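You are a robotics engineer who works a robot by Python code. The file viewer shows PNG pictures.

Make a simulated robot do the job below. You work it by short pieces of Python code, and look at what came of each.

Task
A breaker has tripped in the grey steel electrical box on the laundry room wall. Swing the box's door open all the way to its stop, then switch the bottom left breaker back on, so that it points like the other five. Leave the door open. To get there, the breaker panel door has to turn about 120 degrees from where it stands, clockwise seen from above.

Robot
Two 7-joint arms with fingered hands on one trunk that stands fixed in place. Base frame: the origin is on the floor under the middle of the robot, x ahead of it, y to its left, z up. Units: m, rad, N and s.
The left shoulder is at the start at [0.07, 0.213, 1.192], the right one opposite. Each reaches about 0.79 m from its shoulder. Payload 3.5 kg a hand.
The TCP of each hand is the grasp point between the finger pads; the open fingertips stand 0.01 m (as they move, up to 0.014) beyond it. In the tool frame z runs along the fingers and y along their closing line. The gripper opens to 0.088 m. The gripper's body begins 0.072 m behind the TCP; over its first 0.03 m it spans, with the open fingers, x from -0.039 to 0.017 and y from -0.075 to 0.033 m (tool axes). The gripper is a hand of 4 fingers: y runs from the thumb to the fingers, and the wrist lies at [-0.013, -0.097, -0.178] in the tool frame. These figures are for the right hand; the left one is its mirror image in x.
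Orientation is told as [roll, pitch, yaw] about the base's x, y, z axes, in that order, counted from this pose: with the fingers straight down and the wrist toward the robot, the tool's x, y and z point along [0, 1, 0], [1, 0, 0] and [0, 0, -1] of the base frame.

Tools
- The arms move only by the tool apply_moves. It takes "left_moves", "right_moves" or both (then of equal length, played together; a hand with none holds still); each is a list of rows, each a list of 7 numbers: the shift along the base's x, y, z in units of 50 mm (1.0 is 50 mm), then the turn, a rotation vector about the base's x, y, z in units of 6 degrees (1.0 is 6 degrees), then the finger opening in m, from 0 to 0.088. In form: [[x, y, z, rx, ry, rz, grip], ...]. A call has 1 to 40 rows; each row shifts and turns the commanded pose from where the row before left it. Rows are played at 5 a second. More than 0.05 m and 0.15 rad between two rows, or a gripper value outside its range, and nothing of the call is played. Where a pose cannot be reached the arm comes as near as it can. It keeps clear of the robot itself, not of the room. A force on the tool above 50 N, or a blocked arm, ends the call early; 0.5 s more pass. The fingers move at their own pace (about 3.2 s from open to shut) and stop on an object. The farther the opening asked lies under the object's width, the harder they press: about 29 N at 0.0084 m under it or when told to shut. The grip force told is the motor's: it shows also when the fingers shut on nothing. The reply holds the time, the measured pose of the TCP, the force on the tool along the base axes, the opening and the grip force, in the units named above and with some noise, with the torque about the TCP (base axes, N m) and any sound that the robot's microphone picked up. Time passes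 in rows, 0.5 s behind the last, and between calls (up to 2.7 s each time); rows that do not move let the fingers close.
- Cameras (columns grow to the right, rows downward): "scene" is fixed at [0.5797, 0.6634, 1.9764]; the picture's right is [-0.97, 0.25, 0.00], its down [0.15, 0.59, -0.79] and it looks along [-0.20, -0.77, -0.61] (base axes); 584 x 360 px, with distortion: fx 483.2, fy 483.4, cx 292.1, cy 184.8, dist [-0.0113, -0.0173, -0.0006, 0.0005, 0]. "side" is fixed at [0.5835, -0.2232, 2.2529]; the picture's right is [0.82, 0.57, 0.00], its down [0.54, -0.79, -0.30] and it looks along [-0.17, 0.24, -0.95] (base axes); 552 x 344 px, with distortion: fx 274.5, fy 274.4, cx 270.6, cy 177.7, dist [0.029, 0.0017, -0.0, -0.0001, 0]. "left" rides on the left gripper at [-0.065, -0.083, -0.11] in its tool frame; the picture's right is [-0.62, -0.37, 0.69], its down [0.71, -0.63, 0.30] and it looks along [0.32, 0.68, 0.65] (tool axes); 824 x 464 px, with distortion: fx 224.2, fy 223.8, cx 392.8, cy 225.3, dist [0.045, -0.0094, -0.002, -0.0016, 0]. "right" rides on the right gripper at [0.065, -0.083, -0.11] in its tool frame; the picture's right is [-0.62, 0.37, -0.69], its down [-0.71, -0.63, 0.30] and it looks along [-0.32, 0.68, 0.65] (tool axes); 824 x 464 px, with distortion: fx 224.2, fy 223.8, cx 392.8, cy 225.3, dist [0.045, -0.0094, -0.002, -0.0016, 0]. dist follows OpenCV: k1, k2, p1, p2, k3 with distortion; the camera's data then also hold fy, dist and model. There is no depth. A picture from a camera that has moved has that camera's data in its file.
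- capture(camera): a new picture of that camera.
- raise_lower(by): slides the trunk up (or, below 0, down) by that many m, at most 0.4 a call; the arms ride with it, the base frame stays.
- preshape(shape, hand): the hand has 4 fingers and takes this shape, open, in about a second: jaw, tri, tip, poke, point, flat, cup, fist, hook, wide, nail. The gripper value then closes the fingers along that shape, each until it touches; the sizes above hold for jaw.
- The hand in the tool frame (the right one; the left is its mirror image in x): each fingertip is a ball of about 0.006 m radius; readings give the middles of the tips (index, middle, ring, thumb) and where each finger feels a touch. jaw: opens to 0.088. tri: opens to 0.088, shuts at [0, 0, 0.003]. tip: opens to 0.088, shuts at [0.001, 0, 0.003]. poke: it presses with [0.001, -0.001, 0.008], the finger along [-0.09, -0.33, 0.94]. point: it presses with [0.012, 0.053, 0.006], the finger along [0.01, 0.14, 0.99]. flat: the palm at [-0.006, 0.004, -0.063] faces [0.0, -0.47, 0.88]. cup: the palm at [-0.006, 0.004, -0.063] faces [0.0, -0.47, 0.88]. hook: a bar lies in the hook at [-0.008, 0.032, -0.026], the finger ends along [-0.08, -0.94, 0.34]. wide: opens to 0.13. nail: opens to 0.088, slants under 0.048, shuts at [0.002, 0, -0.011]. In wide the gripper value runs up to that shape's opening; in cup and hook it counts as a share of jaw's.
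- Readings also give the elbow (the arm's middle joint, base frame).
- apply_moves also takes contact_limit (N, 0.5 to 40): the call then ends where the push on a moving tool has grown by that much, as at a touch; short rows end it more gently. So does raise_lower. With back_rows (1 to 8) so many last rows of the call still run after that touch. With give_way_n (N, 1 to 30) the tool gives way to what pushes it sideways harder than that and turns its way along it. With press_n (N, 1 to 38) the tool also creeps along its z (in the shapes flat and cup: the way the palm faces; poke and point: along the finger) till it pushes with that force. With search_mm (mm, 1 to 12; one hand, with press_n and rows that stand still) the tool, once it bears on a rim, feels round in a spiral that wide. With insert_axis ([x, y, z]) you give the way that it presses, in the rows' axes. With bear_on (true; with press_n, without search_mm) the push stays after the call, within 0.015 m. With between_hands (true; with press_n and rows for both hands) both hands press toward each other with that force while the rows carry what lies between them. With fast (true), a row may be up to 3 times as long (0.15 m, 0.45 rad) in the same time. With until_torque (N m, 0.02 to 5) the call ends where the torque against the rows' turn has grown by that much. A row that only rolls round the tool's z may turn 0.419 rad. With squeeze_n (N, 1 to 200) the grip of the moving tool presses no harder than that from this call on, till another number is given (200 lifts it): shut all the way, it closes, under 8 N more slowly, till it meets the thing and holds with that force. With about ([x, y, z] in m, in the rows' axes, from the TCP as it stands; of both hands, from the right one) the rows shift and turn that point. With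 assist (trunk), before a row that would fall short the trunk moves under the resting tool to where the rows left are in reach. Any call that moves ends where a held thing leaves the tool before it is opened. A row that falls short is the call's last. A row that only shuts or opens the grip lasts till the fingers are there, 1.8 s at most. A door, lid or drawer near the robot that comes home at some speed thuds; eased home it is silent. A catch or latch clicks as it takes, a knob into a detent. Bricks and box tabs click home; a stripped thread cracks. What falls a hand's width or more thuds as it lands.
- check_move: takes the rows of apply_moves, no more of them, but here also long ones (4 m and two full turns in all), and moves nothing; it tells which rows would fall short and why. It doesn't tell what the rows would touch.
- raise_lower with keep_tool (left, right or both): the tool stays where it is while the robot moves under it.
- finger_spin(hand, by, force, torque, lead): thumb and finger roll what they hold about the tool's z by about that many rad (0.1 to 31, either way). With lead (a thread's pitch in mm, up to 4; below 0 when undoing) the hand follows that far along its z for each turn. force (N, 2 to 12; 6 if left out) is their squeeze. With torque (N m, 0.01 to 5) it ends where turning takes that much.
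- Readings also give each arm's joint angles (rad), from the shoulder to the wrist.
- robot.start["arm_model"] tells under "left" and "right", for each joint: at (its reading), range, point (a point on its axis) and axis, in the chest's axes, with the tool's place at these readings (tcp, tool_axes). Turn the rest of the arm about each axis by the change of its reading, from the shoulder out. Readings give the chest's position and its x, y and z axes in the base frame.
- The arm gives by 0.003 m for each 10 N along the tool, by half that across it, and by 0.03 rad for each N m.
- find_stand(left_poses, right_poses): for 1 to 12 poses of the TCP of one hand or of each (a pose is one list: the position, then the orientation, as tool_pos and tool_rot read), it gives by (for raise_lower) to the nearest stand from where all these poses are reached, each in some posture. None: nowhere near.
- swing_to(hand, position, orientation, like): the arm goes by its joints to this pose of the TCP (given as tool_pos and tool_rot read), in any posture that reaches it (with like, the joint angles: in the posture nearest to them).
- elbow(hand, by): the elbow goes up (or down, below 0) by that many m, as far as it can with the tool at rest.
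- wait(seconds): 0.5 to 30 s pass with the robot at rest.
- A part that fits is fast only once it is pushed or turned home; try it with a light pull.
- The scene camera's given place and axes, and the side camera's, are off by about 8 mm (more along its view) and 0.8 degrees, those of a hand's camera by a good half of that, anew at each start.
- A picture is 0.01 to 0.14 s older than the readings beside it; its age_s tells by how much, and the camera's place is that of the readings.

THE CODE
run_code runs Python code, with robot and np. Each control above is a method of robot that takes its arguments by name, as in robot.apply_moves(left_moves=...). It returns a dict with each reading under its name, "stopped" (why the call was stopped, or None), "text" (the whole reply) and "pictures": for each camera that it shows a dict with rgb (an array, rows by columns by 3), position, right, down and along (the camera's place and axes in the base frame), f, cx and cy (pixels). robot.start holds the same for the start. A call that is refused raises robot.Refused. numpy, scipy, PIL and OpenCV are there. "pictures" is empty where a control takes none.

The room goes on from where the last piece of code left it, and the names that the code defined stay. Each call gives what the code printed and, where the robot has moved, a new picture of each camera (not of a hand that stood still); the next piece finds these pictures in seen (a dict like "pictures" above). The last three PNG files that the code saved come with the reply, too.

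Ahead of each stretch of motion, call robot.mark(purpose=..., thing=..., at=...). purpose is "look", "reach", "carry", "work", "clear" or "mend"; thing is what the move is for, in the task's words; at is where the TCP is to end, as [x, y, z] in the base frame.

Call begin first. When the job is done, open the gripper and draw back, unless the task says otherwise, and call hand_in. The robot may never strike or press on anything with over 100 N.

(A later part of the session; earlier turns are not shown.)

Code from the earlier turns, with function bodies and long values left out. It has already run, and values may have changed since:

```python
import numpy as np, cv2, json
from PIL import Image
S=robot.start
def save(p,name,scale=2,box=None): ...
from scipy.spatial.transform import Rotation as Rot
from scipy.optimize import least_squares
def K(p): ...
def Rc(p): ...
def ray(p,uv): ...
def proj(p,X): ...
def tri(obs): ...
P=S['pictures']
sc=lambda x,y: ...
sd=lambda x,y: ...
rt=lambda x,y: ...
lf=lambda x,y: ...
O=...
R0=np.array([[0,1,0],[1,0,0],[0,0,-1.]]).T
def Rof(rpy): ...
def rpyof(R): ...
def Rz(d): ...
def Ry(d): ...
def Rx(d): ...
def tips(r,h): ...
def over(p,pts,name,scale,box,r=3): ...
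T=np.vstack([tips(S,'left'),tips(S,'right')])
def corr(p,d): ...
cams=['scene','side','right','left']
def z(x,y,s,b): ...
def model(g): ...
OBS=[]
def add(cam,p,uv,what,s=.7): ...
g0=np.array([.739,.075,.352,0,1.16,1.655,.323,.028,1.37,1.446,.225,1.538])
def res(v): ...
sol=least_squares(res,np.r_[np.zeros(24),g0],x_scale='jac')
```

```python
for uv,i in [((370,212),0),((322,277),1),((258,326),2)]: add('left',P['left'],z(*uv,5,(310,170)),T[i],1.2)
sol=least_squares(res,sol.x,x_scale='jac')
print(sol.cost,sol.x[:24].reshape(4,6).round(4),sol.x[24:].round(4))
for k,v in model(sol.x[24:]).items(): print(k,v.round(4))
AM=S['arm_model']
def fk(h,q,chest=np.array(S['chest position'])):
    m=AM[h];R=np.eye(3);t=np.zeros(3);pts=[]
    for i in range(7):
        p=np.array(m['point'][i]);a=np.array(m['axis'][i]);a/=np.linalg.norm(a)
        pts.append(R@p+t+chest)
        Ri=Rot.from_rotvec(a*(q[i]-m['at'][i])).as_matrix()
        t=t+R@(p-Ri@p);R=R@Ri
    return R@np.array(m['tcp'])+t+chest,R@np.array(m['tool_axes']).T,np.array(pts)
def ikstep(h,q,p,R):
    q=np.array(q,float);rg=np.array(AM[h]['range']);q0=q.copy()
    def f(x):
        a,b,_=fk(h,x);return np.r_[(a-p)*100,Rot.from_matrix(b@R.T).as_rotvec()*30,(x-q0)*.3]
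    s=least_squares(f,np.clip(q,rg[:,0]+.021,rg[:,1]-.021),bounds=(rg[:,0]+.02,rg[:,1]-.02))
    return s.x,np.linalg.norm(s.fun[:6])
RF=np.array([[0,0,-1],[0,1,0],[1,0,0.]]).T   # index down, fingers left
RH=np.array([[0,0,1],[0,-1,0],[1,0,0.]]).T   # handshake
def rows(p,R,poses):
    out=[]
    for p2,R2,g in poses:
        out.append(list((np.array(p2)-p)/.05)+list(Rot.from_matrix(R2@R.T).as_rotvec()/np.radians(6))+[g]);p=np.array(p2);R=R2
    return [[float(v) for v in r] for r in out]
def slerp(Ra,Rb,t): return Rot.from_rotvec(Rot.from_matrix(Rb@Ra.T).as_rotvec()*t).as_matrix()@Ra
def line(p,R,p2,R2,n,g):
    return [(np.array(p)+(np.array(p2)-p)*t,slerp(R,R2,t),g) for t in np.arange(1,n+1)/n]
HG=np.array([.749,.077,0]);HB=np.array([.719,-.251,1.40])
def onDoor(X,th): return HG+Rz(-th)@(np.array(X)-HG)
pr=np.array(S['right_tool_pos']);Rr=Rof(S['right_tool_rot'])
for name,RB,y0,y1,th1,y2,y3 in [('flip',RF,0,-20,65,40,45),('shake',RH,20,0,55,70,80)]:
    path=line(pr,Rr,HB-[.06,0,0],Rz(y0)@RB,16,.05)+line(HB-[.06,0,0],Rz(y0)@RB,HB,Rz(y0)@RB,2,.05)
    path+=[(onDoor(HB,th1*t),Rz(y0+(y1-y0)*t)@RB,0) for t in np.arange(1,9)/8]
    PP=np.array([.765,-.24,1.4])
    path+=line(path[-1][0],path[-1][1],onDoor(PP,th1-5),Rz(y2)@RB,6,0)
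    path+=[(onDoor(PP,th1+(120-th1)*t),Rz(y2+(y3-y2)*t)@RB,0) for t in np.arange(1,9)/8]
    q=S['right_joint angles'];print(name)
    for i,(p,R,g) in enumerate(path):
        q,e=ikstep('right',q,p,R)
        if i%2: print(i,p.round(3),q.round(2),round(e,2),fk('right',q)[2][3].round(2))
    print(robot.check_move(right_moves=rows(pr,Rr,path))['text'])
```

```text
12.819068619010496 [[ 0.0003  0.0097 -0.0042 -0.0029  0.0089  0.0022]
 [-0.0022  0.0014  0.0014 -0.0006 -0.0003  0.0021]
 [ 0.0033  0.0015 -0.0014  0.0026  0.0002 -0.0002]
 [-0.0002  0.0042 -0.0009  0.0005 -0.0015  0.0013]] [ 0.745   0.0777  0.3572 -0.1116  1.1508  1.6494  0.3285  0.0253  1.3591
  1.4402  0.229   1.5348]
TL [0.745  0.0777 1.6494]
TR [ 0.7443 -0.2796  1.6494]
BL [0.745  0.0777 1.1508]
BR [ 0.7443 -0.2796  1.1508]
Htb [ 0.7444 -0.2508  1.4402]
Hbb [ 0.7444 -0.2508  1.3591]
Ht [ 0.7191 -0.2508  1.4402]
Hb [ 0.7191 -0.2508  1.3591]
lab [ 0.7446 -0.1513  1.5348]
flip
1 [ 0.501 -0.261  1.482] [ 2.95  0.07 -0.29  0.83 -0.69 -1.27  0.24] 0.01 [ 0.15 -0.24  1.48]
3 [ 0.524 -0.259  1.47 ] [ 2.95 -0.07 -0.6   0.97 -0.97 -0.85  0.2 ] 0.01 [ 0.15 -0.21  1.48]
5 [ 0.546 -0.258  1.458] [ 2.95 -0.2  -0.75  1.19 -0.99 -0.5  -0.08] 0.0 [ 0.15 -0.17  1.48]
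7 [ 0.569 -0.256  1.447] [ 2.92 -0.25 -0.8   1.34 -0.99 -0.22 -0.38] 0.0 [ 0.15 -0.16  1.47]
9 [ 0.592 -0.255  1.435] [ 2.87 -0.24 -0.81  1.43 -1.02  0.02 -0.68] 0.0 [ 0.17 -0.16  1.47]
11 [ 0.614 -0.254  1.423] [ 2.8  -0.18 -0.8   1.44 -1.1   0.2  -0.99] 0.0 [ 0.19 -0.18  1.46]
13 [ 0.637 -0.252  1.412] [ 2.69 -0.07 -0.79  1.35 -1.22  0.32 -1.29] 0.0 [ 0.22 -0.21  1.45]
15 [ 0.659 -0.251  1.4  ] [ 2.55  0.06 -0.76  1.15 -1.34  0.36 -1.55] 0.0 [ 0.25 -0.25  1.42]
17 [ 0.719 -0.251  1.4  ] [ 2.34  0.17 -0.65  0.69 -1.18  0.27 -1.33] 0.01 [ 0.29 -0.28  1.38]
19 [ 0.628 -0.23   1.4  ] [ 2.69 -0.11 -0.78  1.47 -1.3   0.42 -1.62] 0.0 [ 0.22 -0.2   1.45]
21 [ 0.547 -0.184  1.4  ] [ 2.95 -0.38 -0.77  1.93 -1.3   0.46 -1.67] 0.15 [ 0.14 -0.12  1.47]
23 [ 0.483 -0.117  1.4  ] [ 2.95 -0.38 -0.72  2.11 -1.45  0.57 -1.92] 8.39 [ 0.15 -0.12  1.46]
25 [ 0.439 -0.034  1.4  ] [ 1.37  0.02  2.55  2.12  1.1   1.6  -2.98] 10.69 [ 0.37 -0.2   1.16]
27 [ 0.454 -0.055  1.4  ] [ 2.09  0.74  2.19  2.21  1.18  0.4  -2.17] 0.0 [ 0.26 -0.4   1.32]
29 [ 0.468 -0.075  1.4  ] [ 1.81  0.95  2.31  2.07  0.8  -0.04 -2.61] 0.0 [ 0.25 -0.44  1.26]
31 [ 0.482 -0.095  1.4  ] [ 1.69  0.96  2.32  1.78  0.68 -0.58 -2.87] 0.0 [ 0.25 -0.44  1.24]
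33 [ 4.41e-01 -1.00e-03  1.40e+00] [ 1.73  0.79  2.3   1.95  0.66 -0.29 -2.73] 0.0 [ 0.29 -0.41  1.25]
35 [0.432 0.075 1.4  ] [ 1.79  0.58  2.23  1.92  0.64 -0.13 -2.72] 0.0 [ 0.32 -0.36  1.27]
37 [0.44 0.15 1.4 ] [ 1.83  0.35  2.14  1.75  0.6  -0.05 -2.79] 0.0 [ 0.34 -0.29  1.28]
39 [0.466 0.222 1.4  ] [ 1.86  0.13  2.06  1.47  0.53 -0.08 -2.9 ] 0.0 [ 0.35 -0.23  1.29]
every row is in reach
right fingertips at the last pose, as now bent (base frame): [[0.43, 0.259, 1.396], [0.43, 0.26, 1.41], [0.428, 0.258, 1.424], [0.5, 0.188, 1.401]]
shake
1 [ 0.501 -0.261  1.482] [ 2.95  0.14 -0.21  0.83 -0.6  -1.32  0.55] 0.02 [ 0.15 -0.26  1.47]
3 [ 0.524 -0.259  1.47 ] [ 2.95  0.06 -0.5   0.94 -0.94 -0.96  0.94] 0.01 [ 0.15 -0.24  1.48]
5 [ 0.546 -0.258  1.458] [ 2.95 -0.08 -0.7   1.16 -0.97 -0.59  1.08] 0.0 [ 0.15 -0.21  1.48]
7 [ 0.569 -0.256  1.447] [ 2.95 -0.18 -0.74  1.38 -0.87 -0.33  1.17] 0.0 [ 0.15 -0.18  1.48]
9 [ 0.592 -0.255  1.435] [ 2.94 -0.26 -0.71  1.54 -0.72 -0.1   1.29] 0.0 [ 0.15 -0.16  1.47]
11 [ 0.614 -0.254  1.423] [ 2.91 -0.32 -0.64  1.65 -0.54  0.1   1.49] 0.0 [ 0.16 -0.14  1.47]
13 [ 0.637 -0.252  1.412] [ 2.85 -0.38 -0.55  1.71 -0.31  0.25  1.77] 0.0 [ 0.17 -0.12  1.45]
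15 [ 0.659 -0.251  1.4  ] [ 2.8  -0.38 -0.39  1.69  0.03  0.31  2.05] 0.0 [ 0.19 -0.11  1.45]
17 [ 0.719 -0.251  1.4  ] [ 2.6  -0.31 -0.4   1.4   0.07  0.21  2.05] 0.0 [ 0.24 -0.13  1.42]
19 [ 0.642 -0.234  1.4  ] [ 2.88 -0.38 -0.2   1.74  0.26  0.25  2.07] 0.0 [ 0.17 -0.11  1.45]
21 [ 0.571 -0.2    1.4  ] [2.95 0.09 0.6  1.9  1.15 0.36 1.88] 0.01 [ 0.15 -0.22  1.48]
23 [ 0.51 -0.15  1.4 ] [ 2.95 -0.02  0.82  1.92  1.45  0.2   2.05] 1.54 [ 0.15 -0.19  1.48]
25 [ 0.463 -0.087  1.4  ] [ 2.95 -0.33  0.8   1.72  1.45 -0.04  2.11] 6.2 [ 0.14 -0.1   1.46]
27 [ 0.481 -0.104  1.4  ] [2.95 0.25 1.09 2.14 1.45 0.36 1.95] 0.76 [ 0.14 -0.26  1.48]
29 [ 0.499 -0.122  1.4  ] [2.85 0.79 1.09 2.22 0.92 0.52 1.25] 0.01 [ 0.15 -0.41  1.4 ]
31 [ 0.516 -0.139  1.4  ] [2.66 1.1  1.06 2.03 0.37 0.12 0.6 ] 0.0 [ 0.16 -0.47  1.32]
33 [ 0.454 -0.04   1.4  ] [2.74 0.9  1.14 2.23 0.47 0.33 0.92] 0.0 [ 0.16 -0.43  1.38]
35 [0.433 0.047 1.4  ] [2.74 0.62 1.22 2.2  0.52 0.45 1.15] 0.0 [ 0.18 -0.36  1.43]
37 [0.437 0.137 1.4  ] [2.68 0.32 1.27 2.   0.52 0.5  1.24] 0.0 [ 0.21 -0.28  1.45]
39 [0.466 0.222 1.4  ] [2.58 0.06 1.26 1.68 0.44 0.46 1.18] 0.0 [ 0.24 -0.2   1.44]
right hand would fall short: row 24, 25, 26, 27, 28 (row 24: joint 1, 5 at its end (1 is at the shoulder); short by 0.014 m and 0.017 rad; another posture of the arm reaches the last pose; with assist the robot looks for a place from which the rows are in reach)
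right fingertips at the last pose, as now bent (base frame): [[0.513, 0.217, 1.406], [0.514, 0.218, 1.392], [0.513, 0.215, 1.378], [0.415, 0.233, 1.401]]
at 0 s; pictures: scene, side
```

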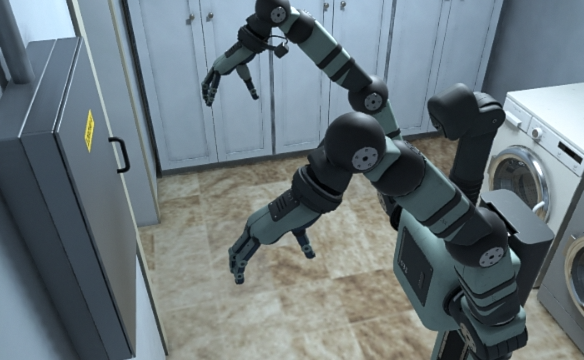

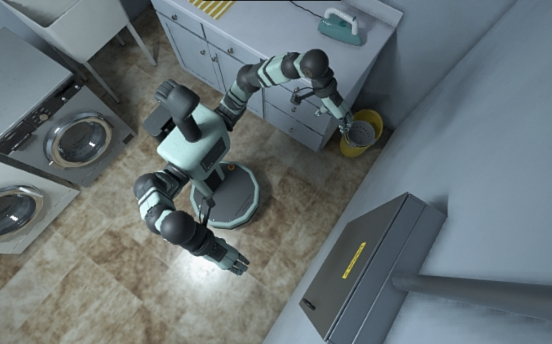

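```python
def swivel(h,q,chest):
    pts=fk(h,q,chest)[2];s,e,w=pts[1],pts[3],pts[5]
    n=(w-s)/np.linalg.norm(w-s);u=np.array([0,0,1.])-n*n[2];u/=np.linalg.norm(u);v=np.cross(n,u)
    return np.arctan2((e-s)@v,(e-s)@u)
def scan(p,R,dz=0,h='right'):
    chest=np.array(S['chest position'])+[0,0,dz];rg=np.array(AM[h]['range'])
    q=np.array([2.6,0,-.3,1.3,0,0,0.]);out=[]
    for sw in range(-20,181,20):
        def f(x):
            a,b,_=fk(h,x,chest);d=swivel(h,x,chest)-np.radians(sw)
            return np.r_[(a-p)*10,Rot.from_matrix(b@R.T).as_rotvec()*3,np.arctan2(np.sin(d),np.cos(d))]
        s=least_squares(f,q);q=s.x
        m=np.minimum(q-rg[:,0],rg[:,1]-q)
        out.append('%5.2f/%d'%(m.min(),m.argmin()+1) if s.cost<1e-6 else '   --  ')
    return ' '.join(out)
print(np.degrees(swivel('right',S['right_joint angles'],np.array(S['chest position']))))
print(' '*18,' '.join('%7d'%s for s in range(-20,181,20)))
for name,RB,L in [('flip',RF,[(0,0),(0,-15),(30,-15),(50,-15),(60,-15),(60,-30),(70,-25)]),('shake',RH,[(0,20),(30,10),(45,5),(55,0)])]:
  for dz in (0,.08):
    for th,y in L:
        print('%5s %.2f %3d %3d'%(name,dz,th,y),scan(onDoor(HB,th),Rz(y)@RB,dz))
```

```text
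15.785056885617152
                       -20       0      20      40      60      80     100     120     140     160     180
 flip 0.00   0   0  0.24/5  0.27/5  0.41/5  0.52/1  0.57/1  0.22/7 -0.21/7 -0.59/7 -0.91/7 -1.14/7 -1.33/7
 flip 0.00   0 -15  0.31/2  0.38/1  0.34/1  0.37/1  0.51/1  0.21/7 -0.09/7 -0.37/7 -0.63/7 -0.88/7 -1.15/7
 flip 0.00  30 -15 -0.09/1 -0.20/1 -0.23/1 -0.18/1  0.02/1  0.44/1  0.43/7 -0.01/3 -0.37/3 -0.64/3 -0.89/3
 flip 0.00  50 -15 -0.52/1 -0.49/1 -0.39/1 -0.16/1  0.21/1  0.21/5 -0.14/5 -0.48/5 -0.82/5 -1.17/5 -1.50/5
 flip 0.00  60 -15 -0.61/1 -0.48/1 -0.26/1  0.06/1  0.17/5 -0.18/5 -0.53/5 -0.87/5 -1.20/5 -1.53/5 -1.85/5
 flip 0.00  60 -30 -0.53/1 -0.30/1 -0.03/1 -0.09/5 -0.43/5 -0.77/5 -1.10/5 -1.44/5 -1.77/5 -2.10/5 -2.44/5
 flip 0.00  70 -25 -0.49/1 -0.24/1  0.05/1 -0.17/5 -0.50/5 -0.84/5 -1.18/5 -1.52/5 -1.86/5 -2.20/5 -2.54/5
 flip 0.08   0   0  0.16/5  0.27/5  0.45/5  0.55/1  0.51/7  0.17/7 -0.16/7 -0.48/7 -0.74/7 -0.97/7 -1.17/7
 flip 0.08   0 -15  0.29/2  0.44/1  0.40/1  0.44/1  0.45/7  0.17/7 -0.10/7 -0.36/7 -0.61/7 -0.86/7 -1.12/7
 flip 0.08  30 -15  0.05/1 -0.07/1 -0.11/1 -0.08/1  0.10/1  0.34/4  0.35/7 -0.11/3 -0.45/3 -0.70/3 -0.93/3
 flip 0.08  50 -15 -0.39/1 -0.37/1 -0.27/1 -0.05/1  0.09/4  0.10/4 -0.20/5 -0.56/5 -0.90/5 -1.21/5 -1.49/5
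 flip 0.08  60 -15 -0.52/1 -0.37/1 -0.13/1  0.07/4 -0.01/5 -0.38/5 -0.73/5 -1.05/5 -1.33/5 -1.60/5 -1.86/5
 flip 0.08  60 -30 -0.43/1 -0.17/1  0.05/5 -0.32/5 -0.67/5 -1.00/5 -1.30/5 -1.59/5 -1.87/5 -2.16/5 -2.48/5
 flip 0.08  70 -25 -1.26/5 -1.07/7 -1.11/7 -1.13/7 -1.11/7 -1.06/7 -0.97/7 -0.87/7 -0.77/7 -0.68/7 -0.62/7
shake 0.00   0  20  0.19/2  0.31/1  0.35/1  0.47/1  0.65/1  0.68/5  0.58/3  0.22/3 -0.03/3 -0.21/3 -0.41/3
shake 0.00  30  10 -0.17/1 -0.06/1  0.09/5 -0.22/5 -0.53/5 -0.87/5 -1.26/5 -1.68/5 -2.10/5 -2.50/5 -2.84/5
shake 0.00  45   5 -0.24/1 -0.04/1 -0.37/5 -0.69/5 -1.00/5 -1.31/5 -1.61/5 -1.92/5 -2.22/5 -2.53/5 -2.85/5
shake 0.00  55   0 -0.19/1 -0.33/5 -0.63/5 -0.93/5 -1.21/5 -1.49/5 -1.76/5 -2.04/5 -2.32/5 -2.61/5 -2.91/5
shake 0.08   0  20  0.18/2  0.39/1  0.44/1  0.55/1  0.74/1  0.84/5  0.63/3  0.26/3  0.00/3 -0.21/3 -0.43/3
shake 0.08  30  10 -0.02/1  0.10/1 -0.09/5 -0.42/5 -0.76/5 -1.11/5 -1.48/5 -1.85/5 -2.22/5 -2.58/5 -2.92/5
shake 0.08  45   5 -0.11/1 -0.13/5 -0.48/5 -0.81/5 -1.11/5 -1.40/5 -1.68/5 -1.96/5 -2.26/5 -2.56/5 -2.89/5
shake 0.08  55   0 -0.10/1 -0.34/5 -0.67/5 -0.97/5 -1.25/5 -1.51/5 -1.78/5 -2.04/5 -2.32/5 -2.61/5 -2.93/5
at 0 s; pictures: none, as the robot has not moved
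```

```python
def prof(n,k=2):
    w=np.minimum(1,np.minimum(np.arange(1,n+1),np.arange(n,0,-1))/(k+1));return np.cumsum(w)/w.sum()
def eline(p,R,p2,R2,n,g,k=2):
    return [(np.array(p)+(np.array(p2)-p)*t,slerp(R,R2,t),g) for t in prof(n,k)]
pl=np.array(S['left_tool_pos']);Rl=Rof(S['left_tool_rot'])
pre=np.array([.672,-.251,1.391]);park=np.array([.44,.42,1.47])
rr=rows(pr,Rr,eline(pr,Rr,pre,RF,17,.036));lr=rows(pl,Rl,eline(pl,Rl,park,Rl,17,.088))
c=robot.check_move(right_moves=rr,left_moves=lr);print(c['text'])
if 'every row' in c['text']:
    robot.mark(purpose='reach',thing="the box's door handle (left hand out of the door's way)",at=pre.tolist())
    r1=robot.apply_moves(right_moves=rr,left_moves=lr);print(r1['text'])
```

```text
every row is in reach
left fingertips at the last pose, as now bent (base frame): [[0.487, 0.415, 1.469], [0.488, 0.429, 1.468], [0.488, 0.443, 1.471], [0.388, 0.42, 1.47]]
right fingertips at the last pose, as now bent (base frame): [[0.672, -0.201, 1.387], [0.673, -0.2, 1.401], [0.67, -0.2, 1.415], [0.671, -0.3, 1.392]]
time: 4.7
left_tool_pos: [0.4378, 0.4193, 1.4721]
left_tool_rot: [0.001, 0.002, 0.001]
left_contact_force: [0.4, -0.4, -0.4]
left_wrist_torque: [0.02, -0.04, -0.01]
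left_finger_gap: 0.0877
left_grip_force: 0.0
left_shape: jaw
left_fingertips: [[-0.0051, 0.0491, 0.0015], [0.0085, 0.0496, 0.0029], [0.0226, 0.0503, 0.0], [0.0001, -0.0499, 0.0013]]
left_joint angles: [2.953, 0.361, -0.288, 0.63, -0.342, -1.621, -0.117]
left_elbow: [0.149, 0.3247, 1.4549]
right_tool_pos: [0.6717, -0.2501, 1.3906]
right_tool_rot: [-1.565, -0.001, 1.568]
right_contact_force: [-0.4, -0.5, 0.0]
right_wrist_torque: [0.01, -0.02, -0.03]
right_finger_gap: 0.0366
right_grip_force: 0.1
right_shape: jaw
right_fingertips: [[0.0046, 0.0246, 0.0038], [-0.0092, 0.0243, 0.0039], [-0.0232, 0.0245, 0.0001], [-0.0004, -0.0248, 0.0024]]
right_joint angles: [2.546, 0.093, -0.684, 1.134, -1.286, 0.312, -1.571]
right_elbow: [0.2519, -0.2578, 1.422]
left joints allow a turn about the tool's z of: [0.175, -1.571]
right joints allow a turn about the tool's z of: [4.363, -1.571]
trunk travel left (down, up): [-0.755, 0.085]
chest position: [0.0024, 0.0006, 1.1914]
chest axes: [[1.0, 0.0, -0.0026], [0.0, 1.0, -0.0003], [0.0026, 0.0003, 1.0]]
at 5 s; pictures: scene, right, left, side
```

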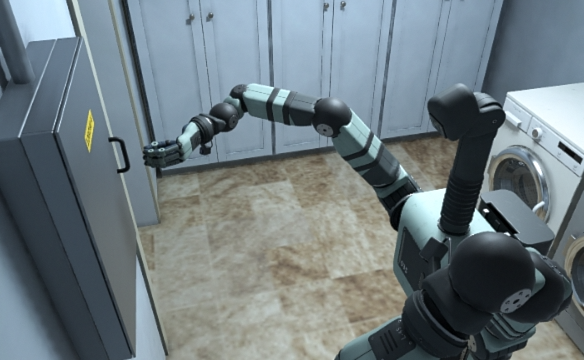

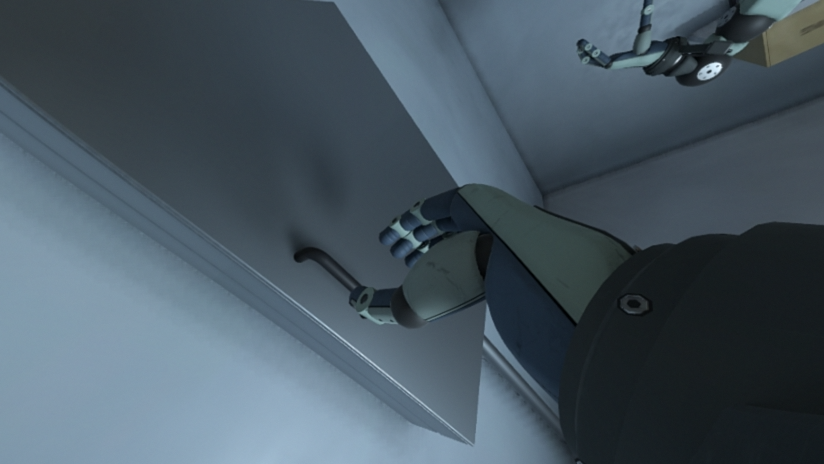

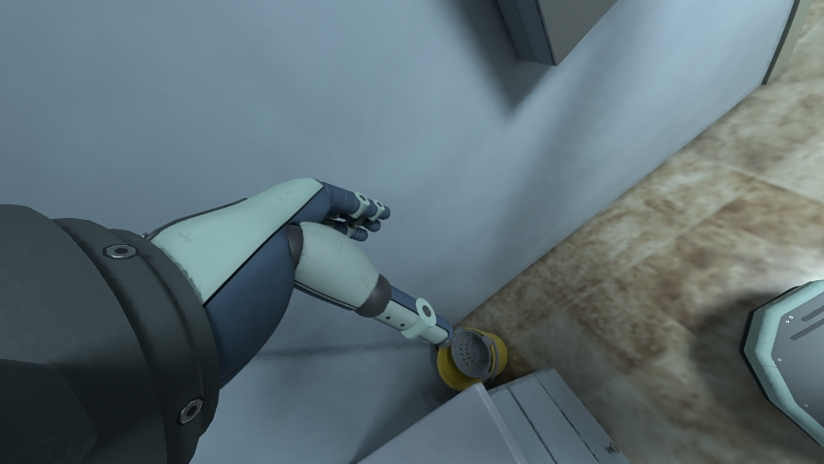

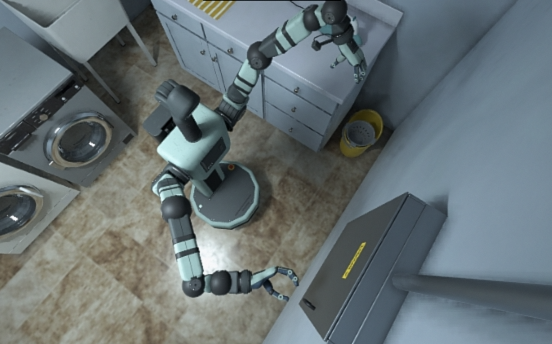

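```python
P1=dict(seen)
D={c:sol.x[6*i:6*i+6] for i,c in enumerate(cams)}
C=lambda PP,c: corr(PP[c],D[c])
M=model(sol.x[24:]);pts=np.vstack([list(M.values()),tips(r1,'right'),tips(r1,'left'),[HB]])
over(C(P1,'right'),pts,'a.png',6,(270,200,450,340))
over(C(P1,'right'),pts,'b.png',2,(0,0,824,464))
over(C(P1,'scene'),pts,'c.png',10,(95,115,205,185))
```

```text
at 5 s; pictures: a.png, b.png, c.png
```

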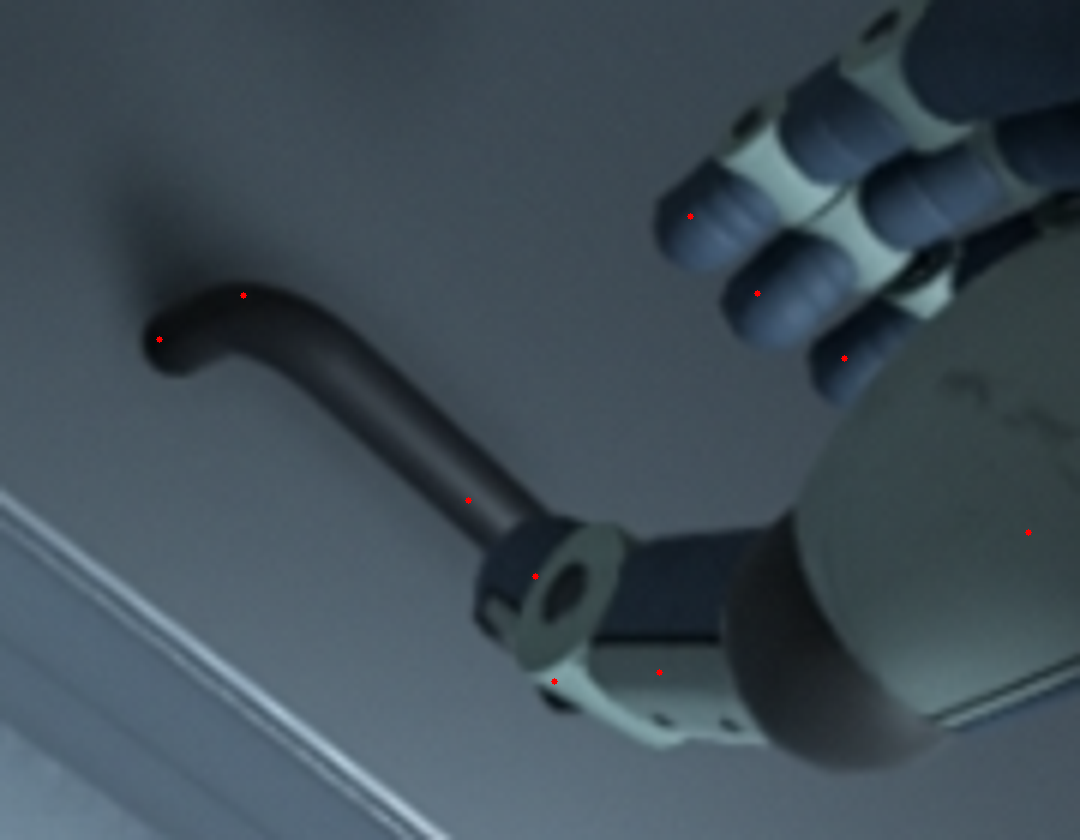

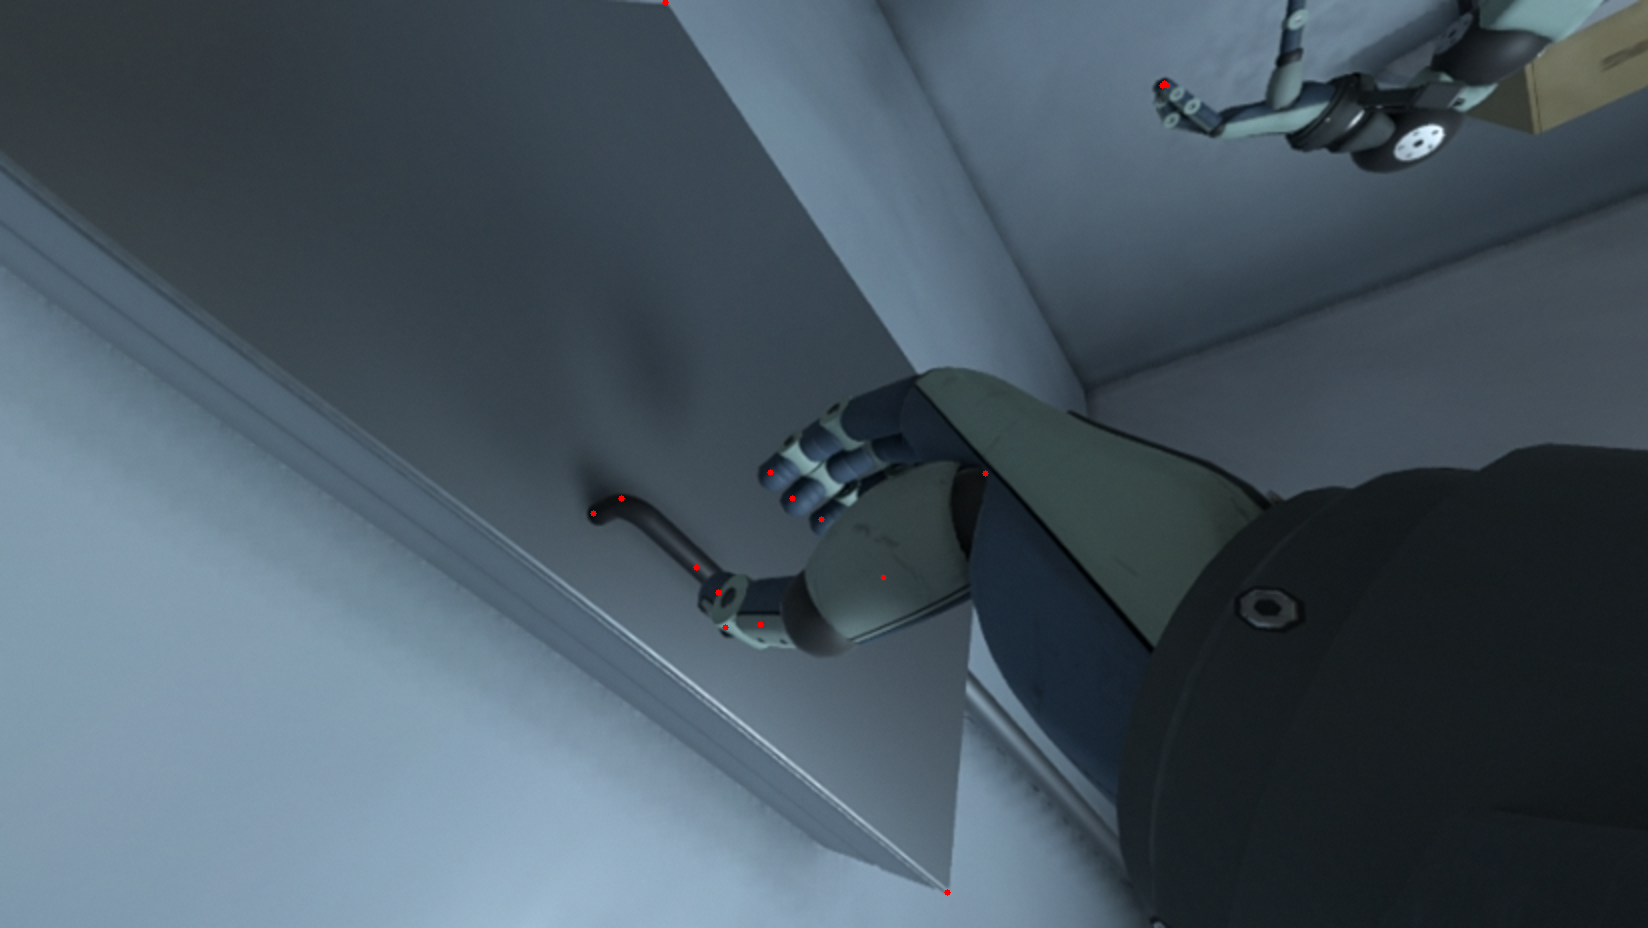

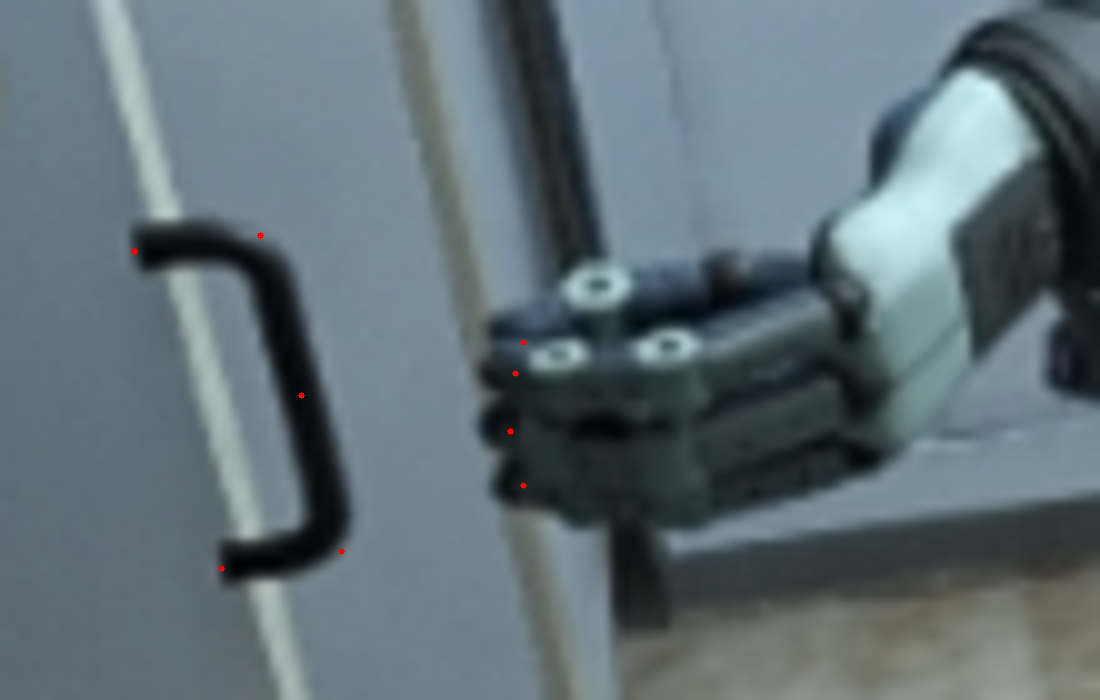

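```python
cp,cR=pre.copy(),RF.copy()
def brief(r,h='right'):
    print('stopped:',r['stopped'])
    print('\n'.join(l for l in r['text'].split('\n') if not l.startswith('left' if h=='right' else 'right') and not l.startswith('chest') and not l.startswith('trunk')))
G=np.array([.7225,-.2505,1.392])
robot.mark(purpose='reach',thing="the box's door handle",at=G.tolist())
path=eline(cp,cR,G,RF,5,.03,1)+[(G,RF,0.0),(G,RF,0.0)]
r2=robot.apply_moves(right_moves=rows(cp,cR,path),squeeze_n=20);brief(r2);cp=G.copy()
```

```text
stopped: None
time: 8.0
right_tool_pos: [0.7214, -0.2518, 1.3931]
right_tool_rot: [-1.574, 0.001, 1.566]
right_contact_force: [0.6, -1.6, 0.7]
right_mean force: [0.45, -1.63, 0.15]
right_wrist_torque: [0.0, -0.04, 0.04]
right_finger_gap: 0.0002
right_grip_force: 20.0
right_shape: jaw
right_fingertips: [[0.0026, 0.0049, 0.003], [-0.0082, 0.002, 0.0021], [-0.0217, 0.0031, -0.0019], [-0.0012, -0.0004, 0.0]]
right_touch: [[0.0029, 0.0089, -0.0122], -, -, -]
right_joint angles: [2.368, 0.187, -0.59, 0.745, -1.164, 0.237, -1.396]
right_elbow: [0.2902, -0.2812, 1.3816]
right joints allow a turn about the tool's z of: [3.84, -2.094]
at 8 s; pictures: scene, right, side
```

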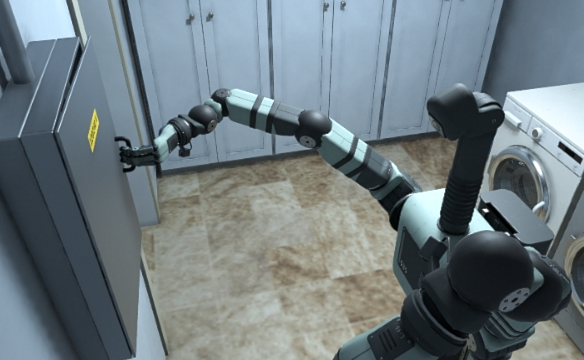

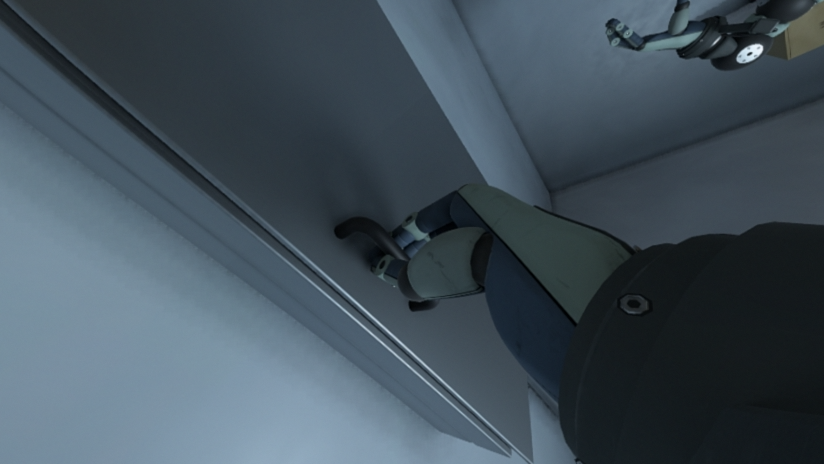

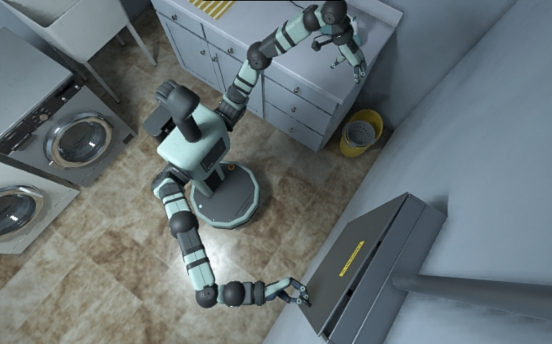

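```python
P2=dict(seen)
def doorpts(th): return np.array([onDoor(v,th) for v in list(M.values())+[HB]])
over(C(P2,'right'),np.vstack([doorpts(1.8),tips(r2,'right')]),'a.png',7,(320,190,470,330))
over(C(P2,'scene'),np.vstack([doorpts(1.8),tips(r2,'right')]),'b.png',7,(55,25,205,185))
over(C(P2,'side'),np.vstack([doorpts(1.8),tips(r2,'right')]),'c.png',9,(250,260,350,344))
```

```text
at 8 s; pictures: a.png, b.png, c.png
```

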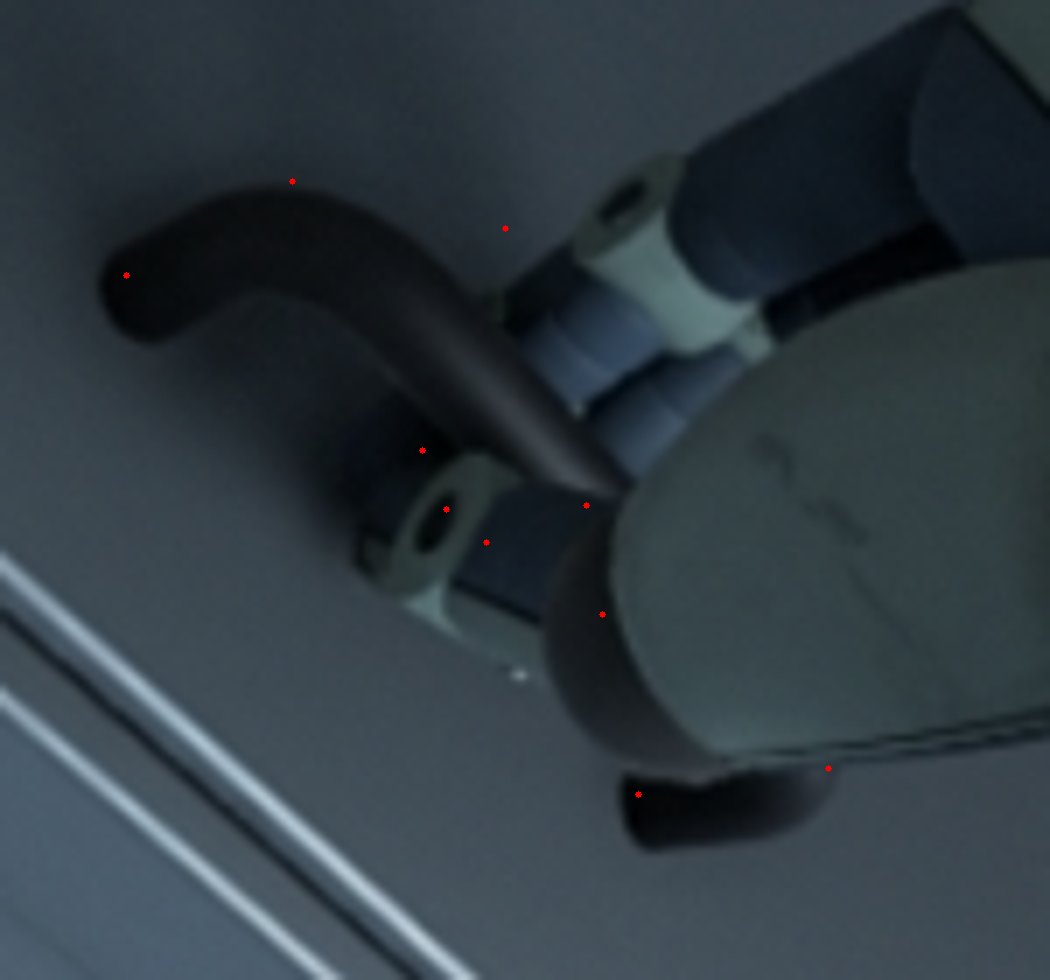

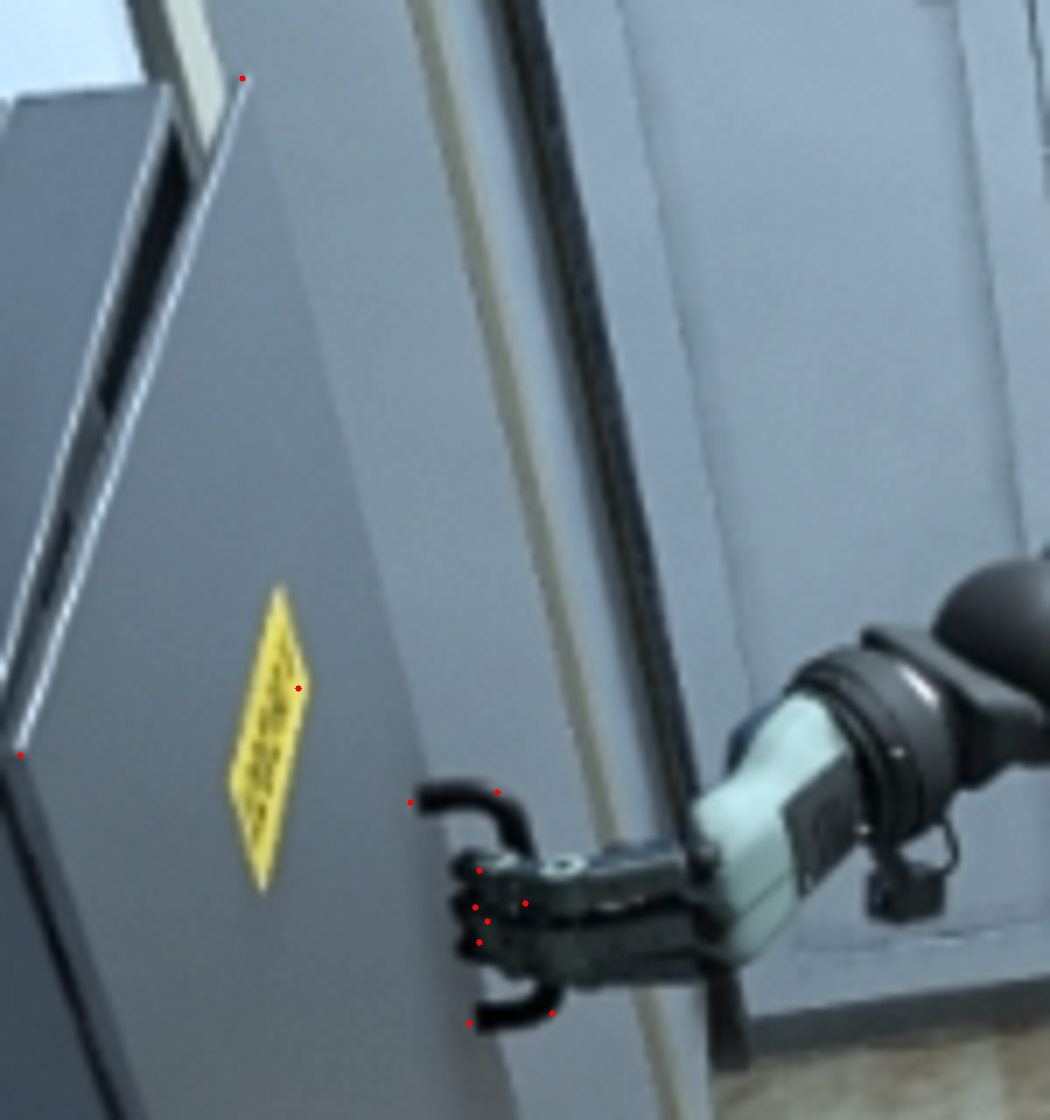

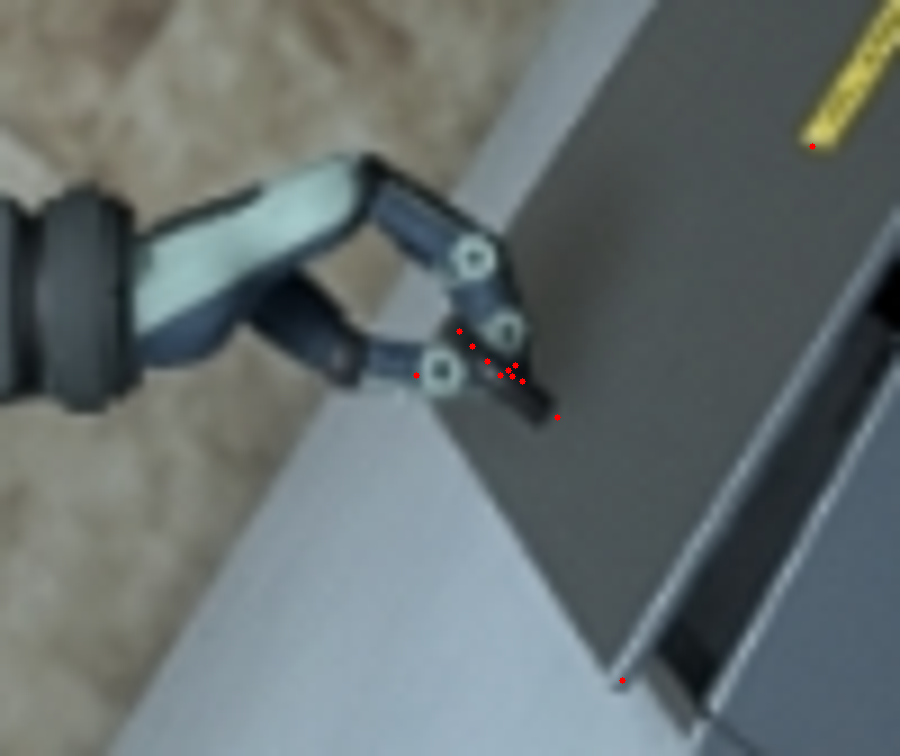

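```python
th0=2.1;th1=56;y1=-15
bt=RF.T@(onDoor(HB,th0)-cp);print(bt)
path=[]
for t in prof(22,3):
    R=Rz(y1*t)@RF;path.append((onDoor(HB,th0+(th1-th0)*t)-R@bt,R,0.0))
rr=rows(cp,cR,path);c=robot.check_move(right_moves=rr);print(c['text'],path[-1][0])
if 'every row' in c['text']:
    robot.mark(purpose='work',thing="the box's door",at=path[-1][0].tolist())
    r3=robot.apply_moves(right_moves=rr);brief(r3);cp,cR=path[-1][:2]
```

```text
[-0.008       0.0008196  -0.01549899]
every row is in reach
right fingertips at the last pose, as now bent (base frame): [[0.478, -0.082, 1.39], [0.476, -0.084, 1.401], [0.473, -0.083, 1.415], [0.473, -0.086, 1.394]] [ 0.47505863 -0.08634725  1.392     ]
stopped: None
time: 14.7
right_tool_pos: [0.4722, -0.0845, 1.3933]
right_tool_rot: [-1.569, -0.001, 1.312]
right_contact_force: [-2.9, -0.2, 3.0]
right_wrist_torque: [0.11, 0.04, 0.17]
right_finger_gap: 0.0002
right_grip_force: 20.2
right_shape: jaw
right_fingertips: [[0.0085, 0.0002, 0.0009], [-0.0093, 0.0019, 0.0018], [-0.0232, 0.0015, -0.0022], [-0.0002, 0.006, -0.002]]
right_touch: [[0.0086, 0.0007, 0.0035], -, -, [0.001, -0.0009, -0.0191]]
right_joint angles: [2.695, 0.717, 1.454, 2.22, 1.009, 0.447, -1.852]
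right_elbow: [0.1731, -0.3837, 1.4089]
right joints allow a turn about the tool's z of: [0.524, -1.396]
at 15 s; pictures: scene, right, side
```

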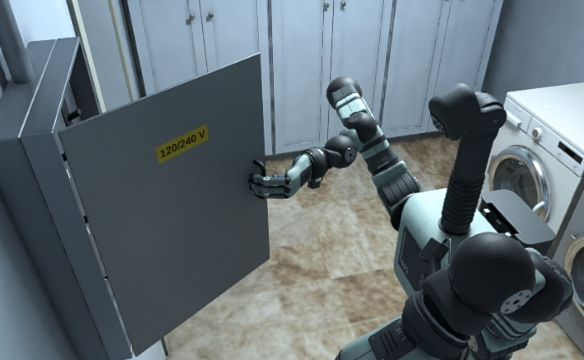

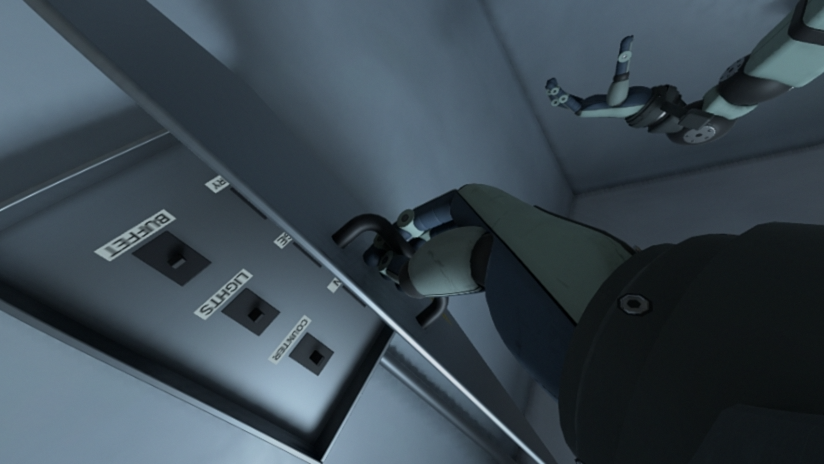

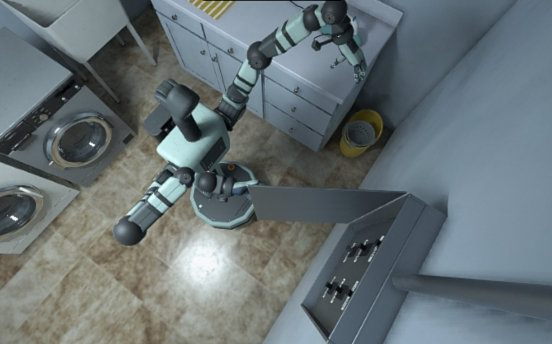

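```python
P3=dict(seen)
over(C(P3,'right'),np.vstack([doorpts(56),tips(r3,'right')]),'a.png',6,(300,180,480,340))
over(C(P3,'scene'),np.vstack([doorpts(56),tips(r3,'right')]),'b.png',4,(30,30,330,360))
over(C(P3,'side'),np.vstack([doorpts(56),tips(r3,'right')]),'c.png',6,(200,160,450,344))
```

```text
at 15 s; pictures: a.png, b.png, c.png
```

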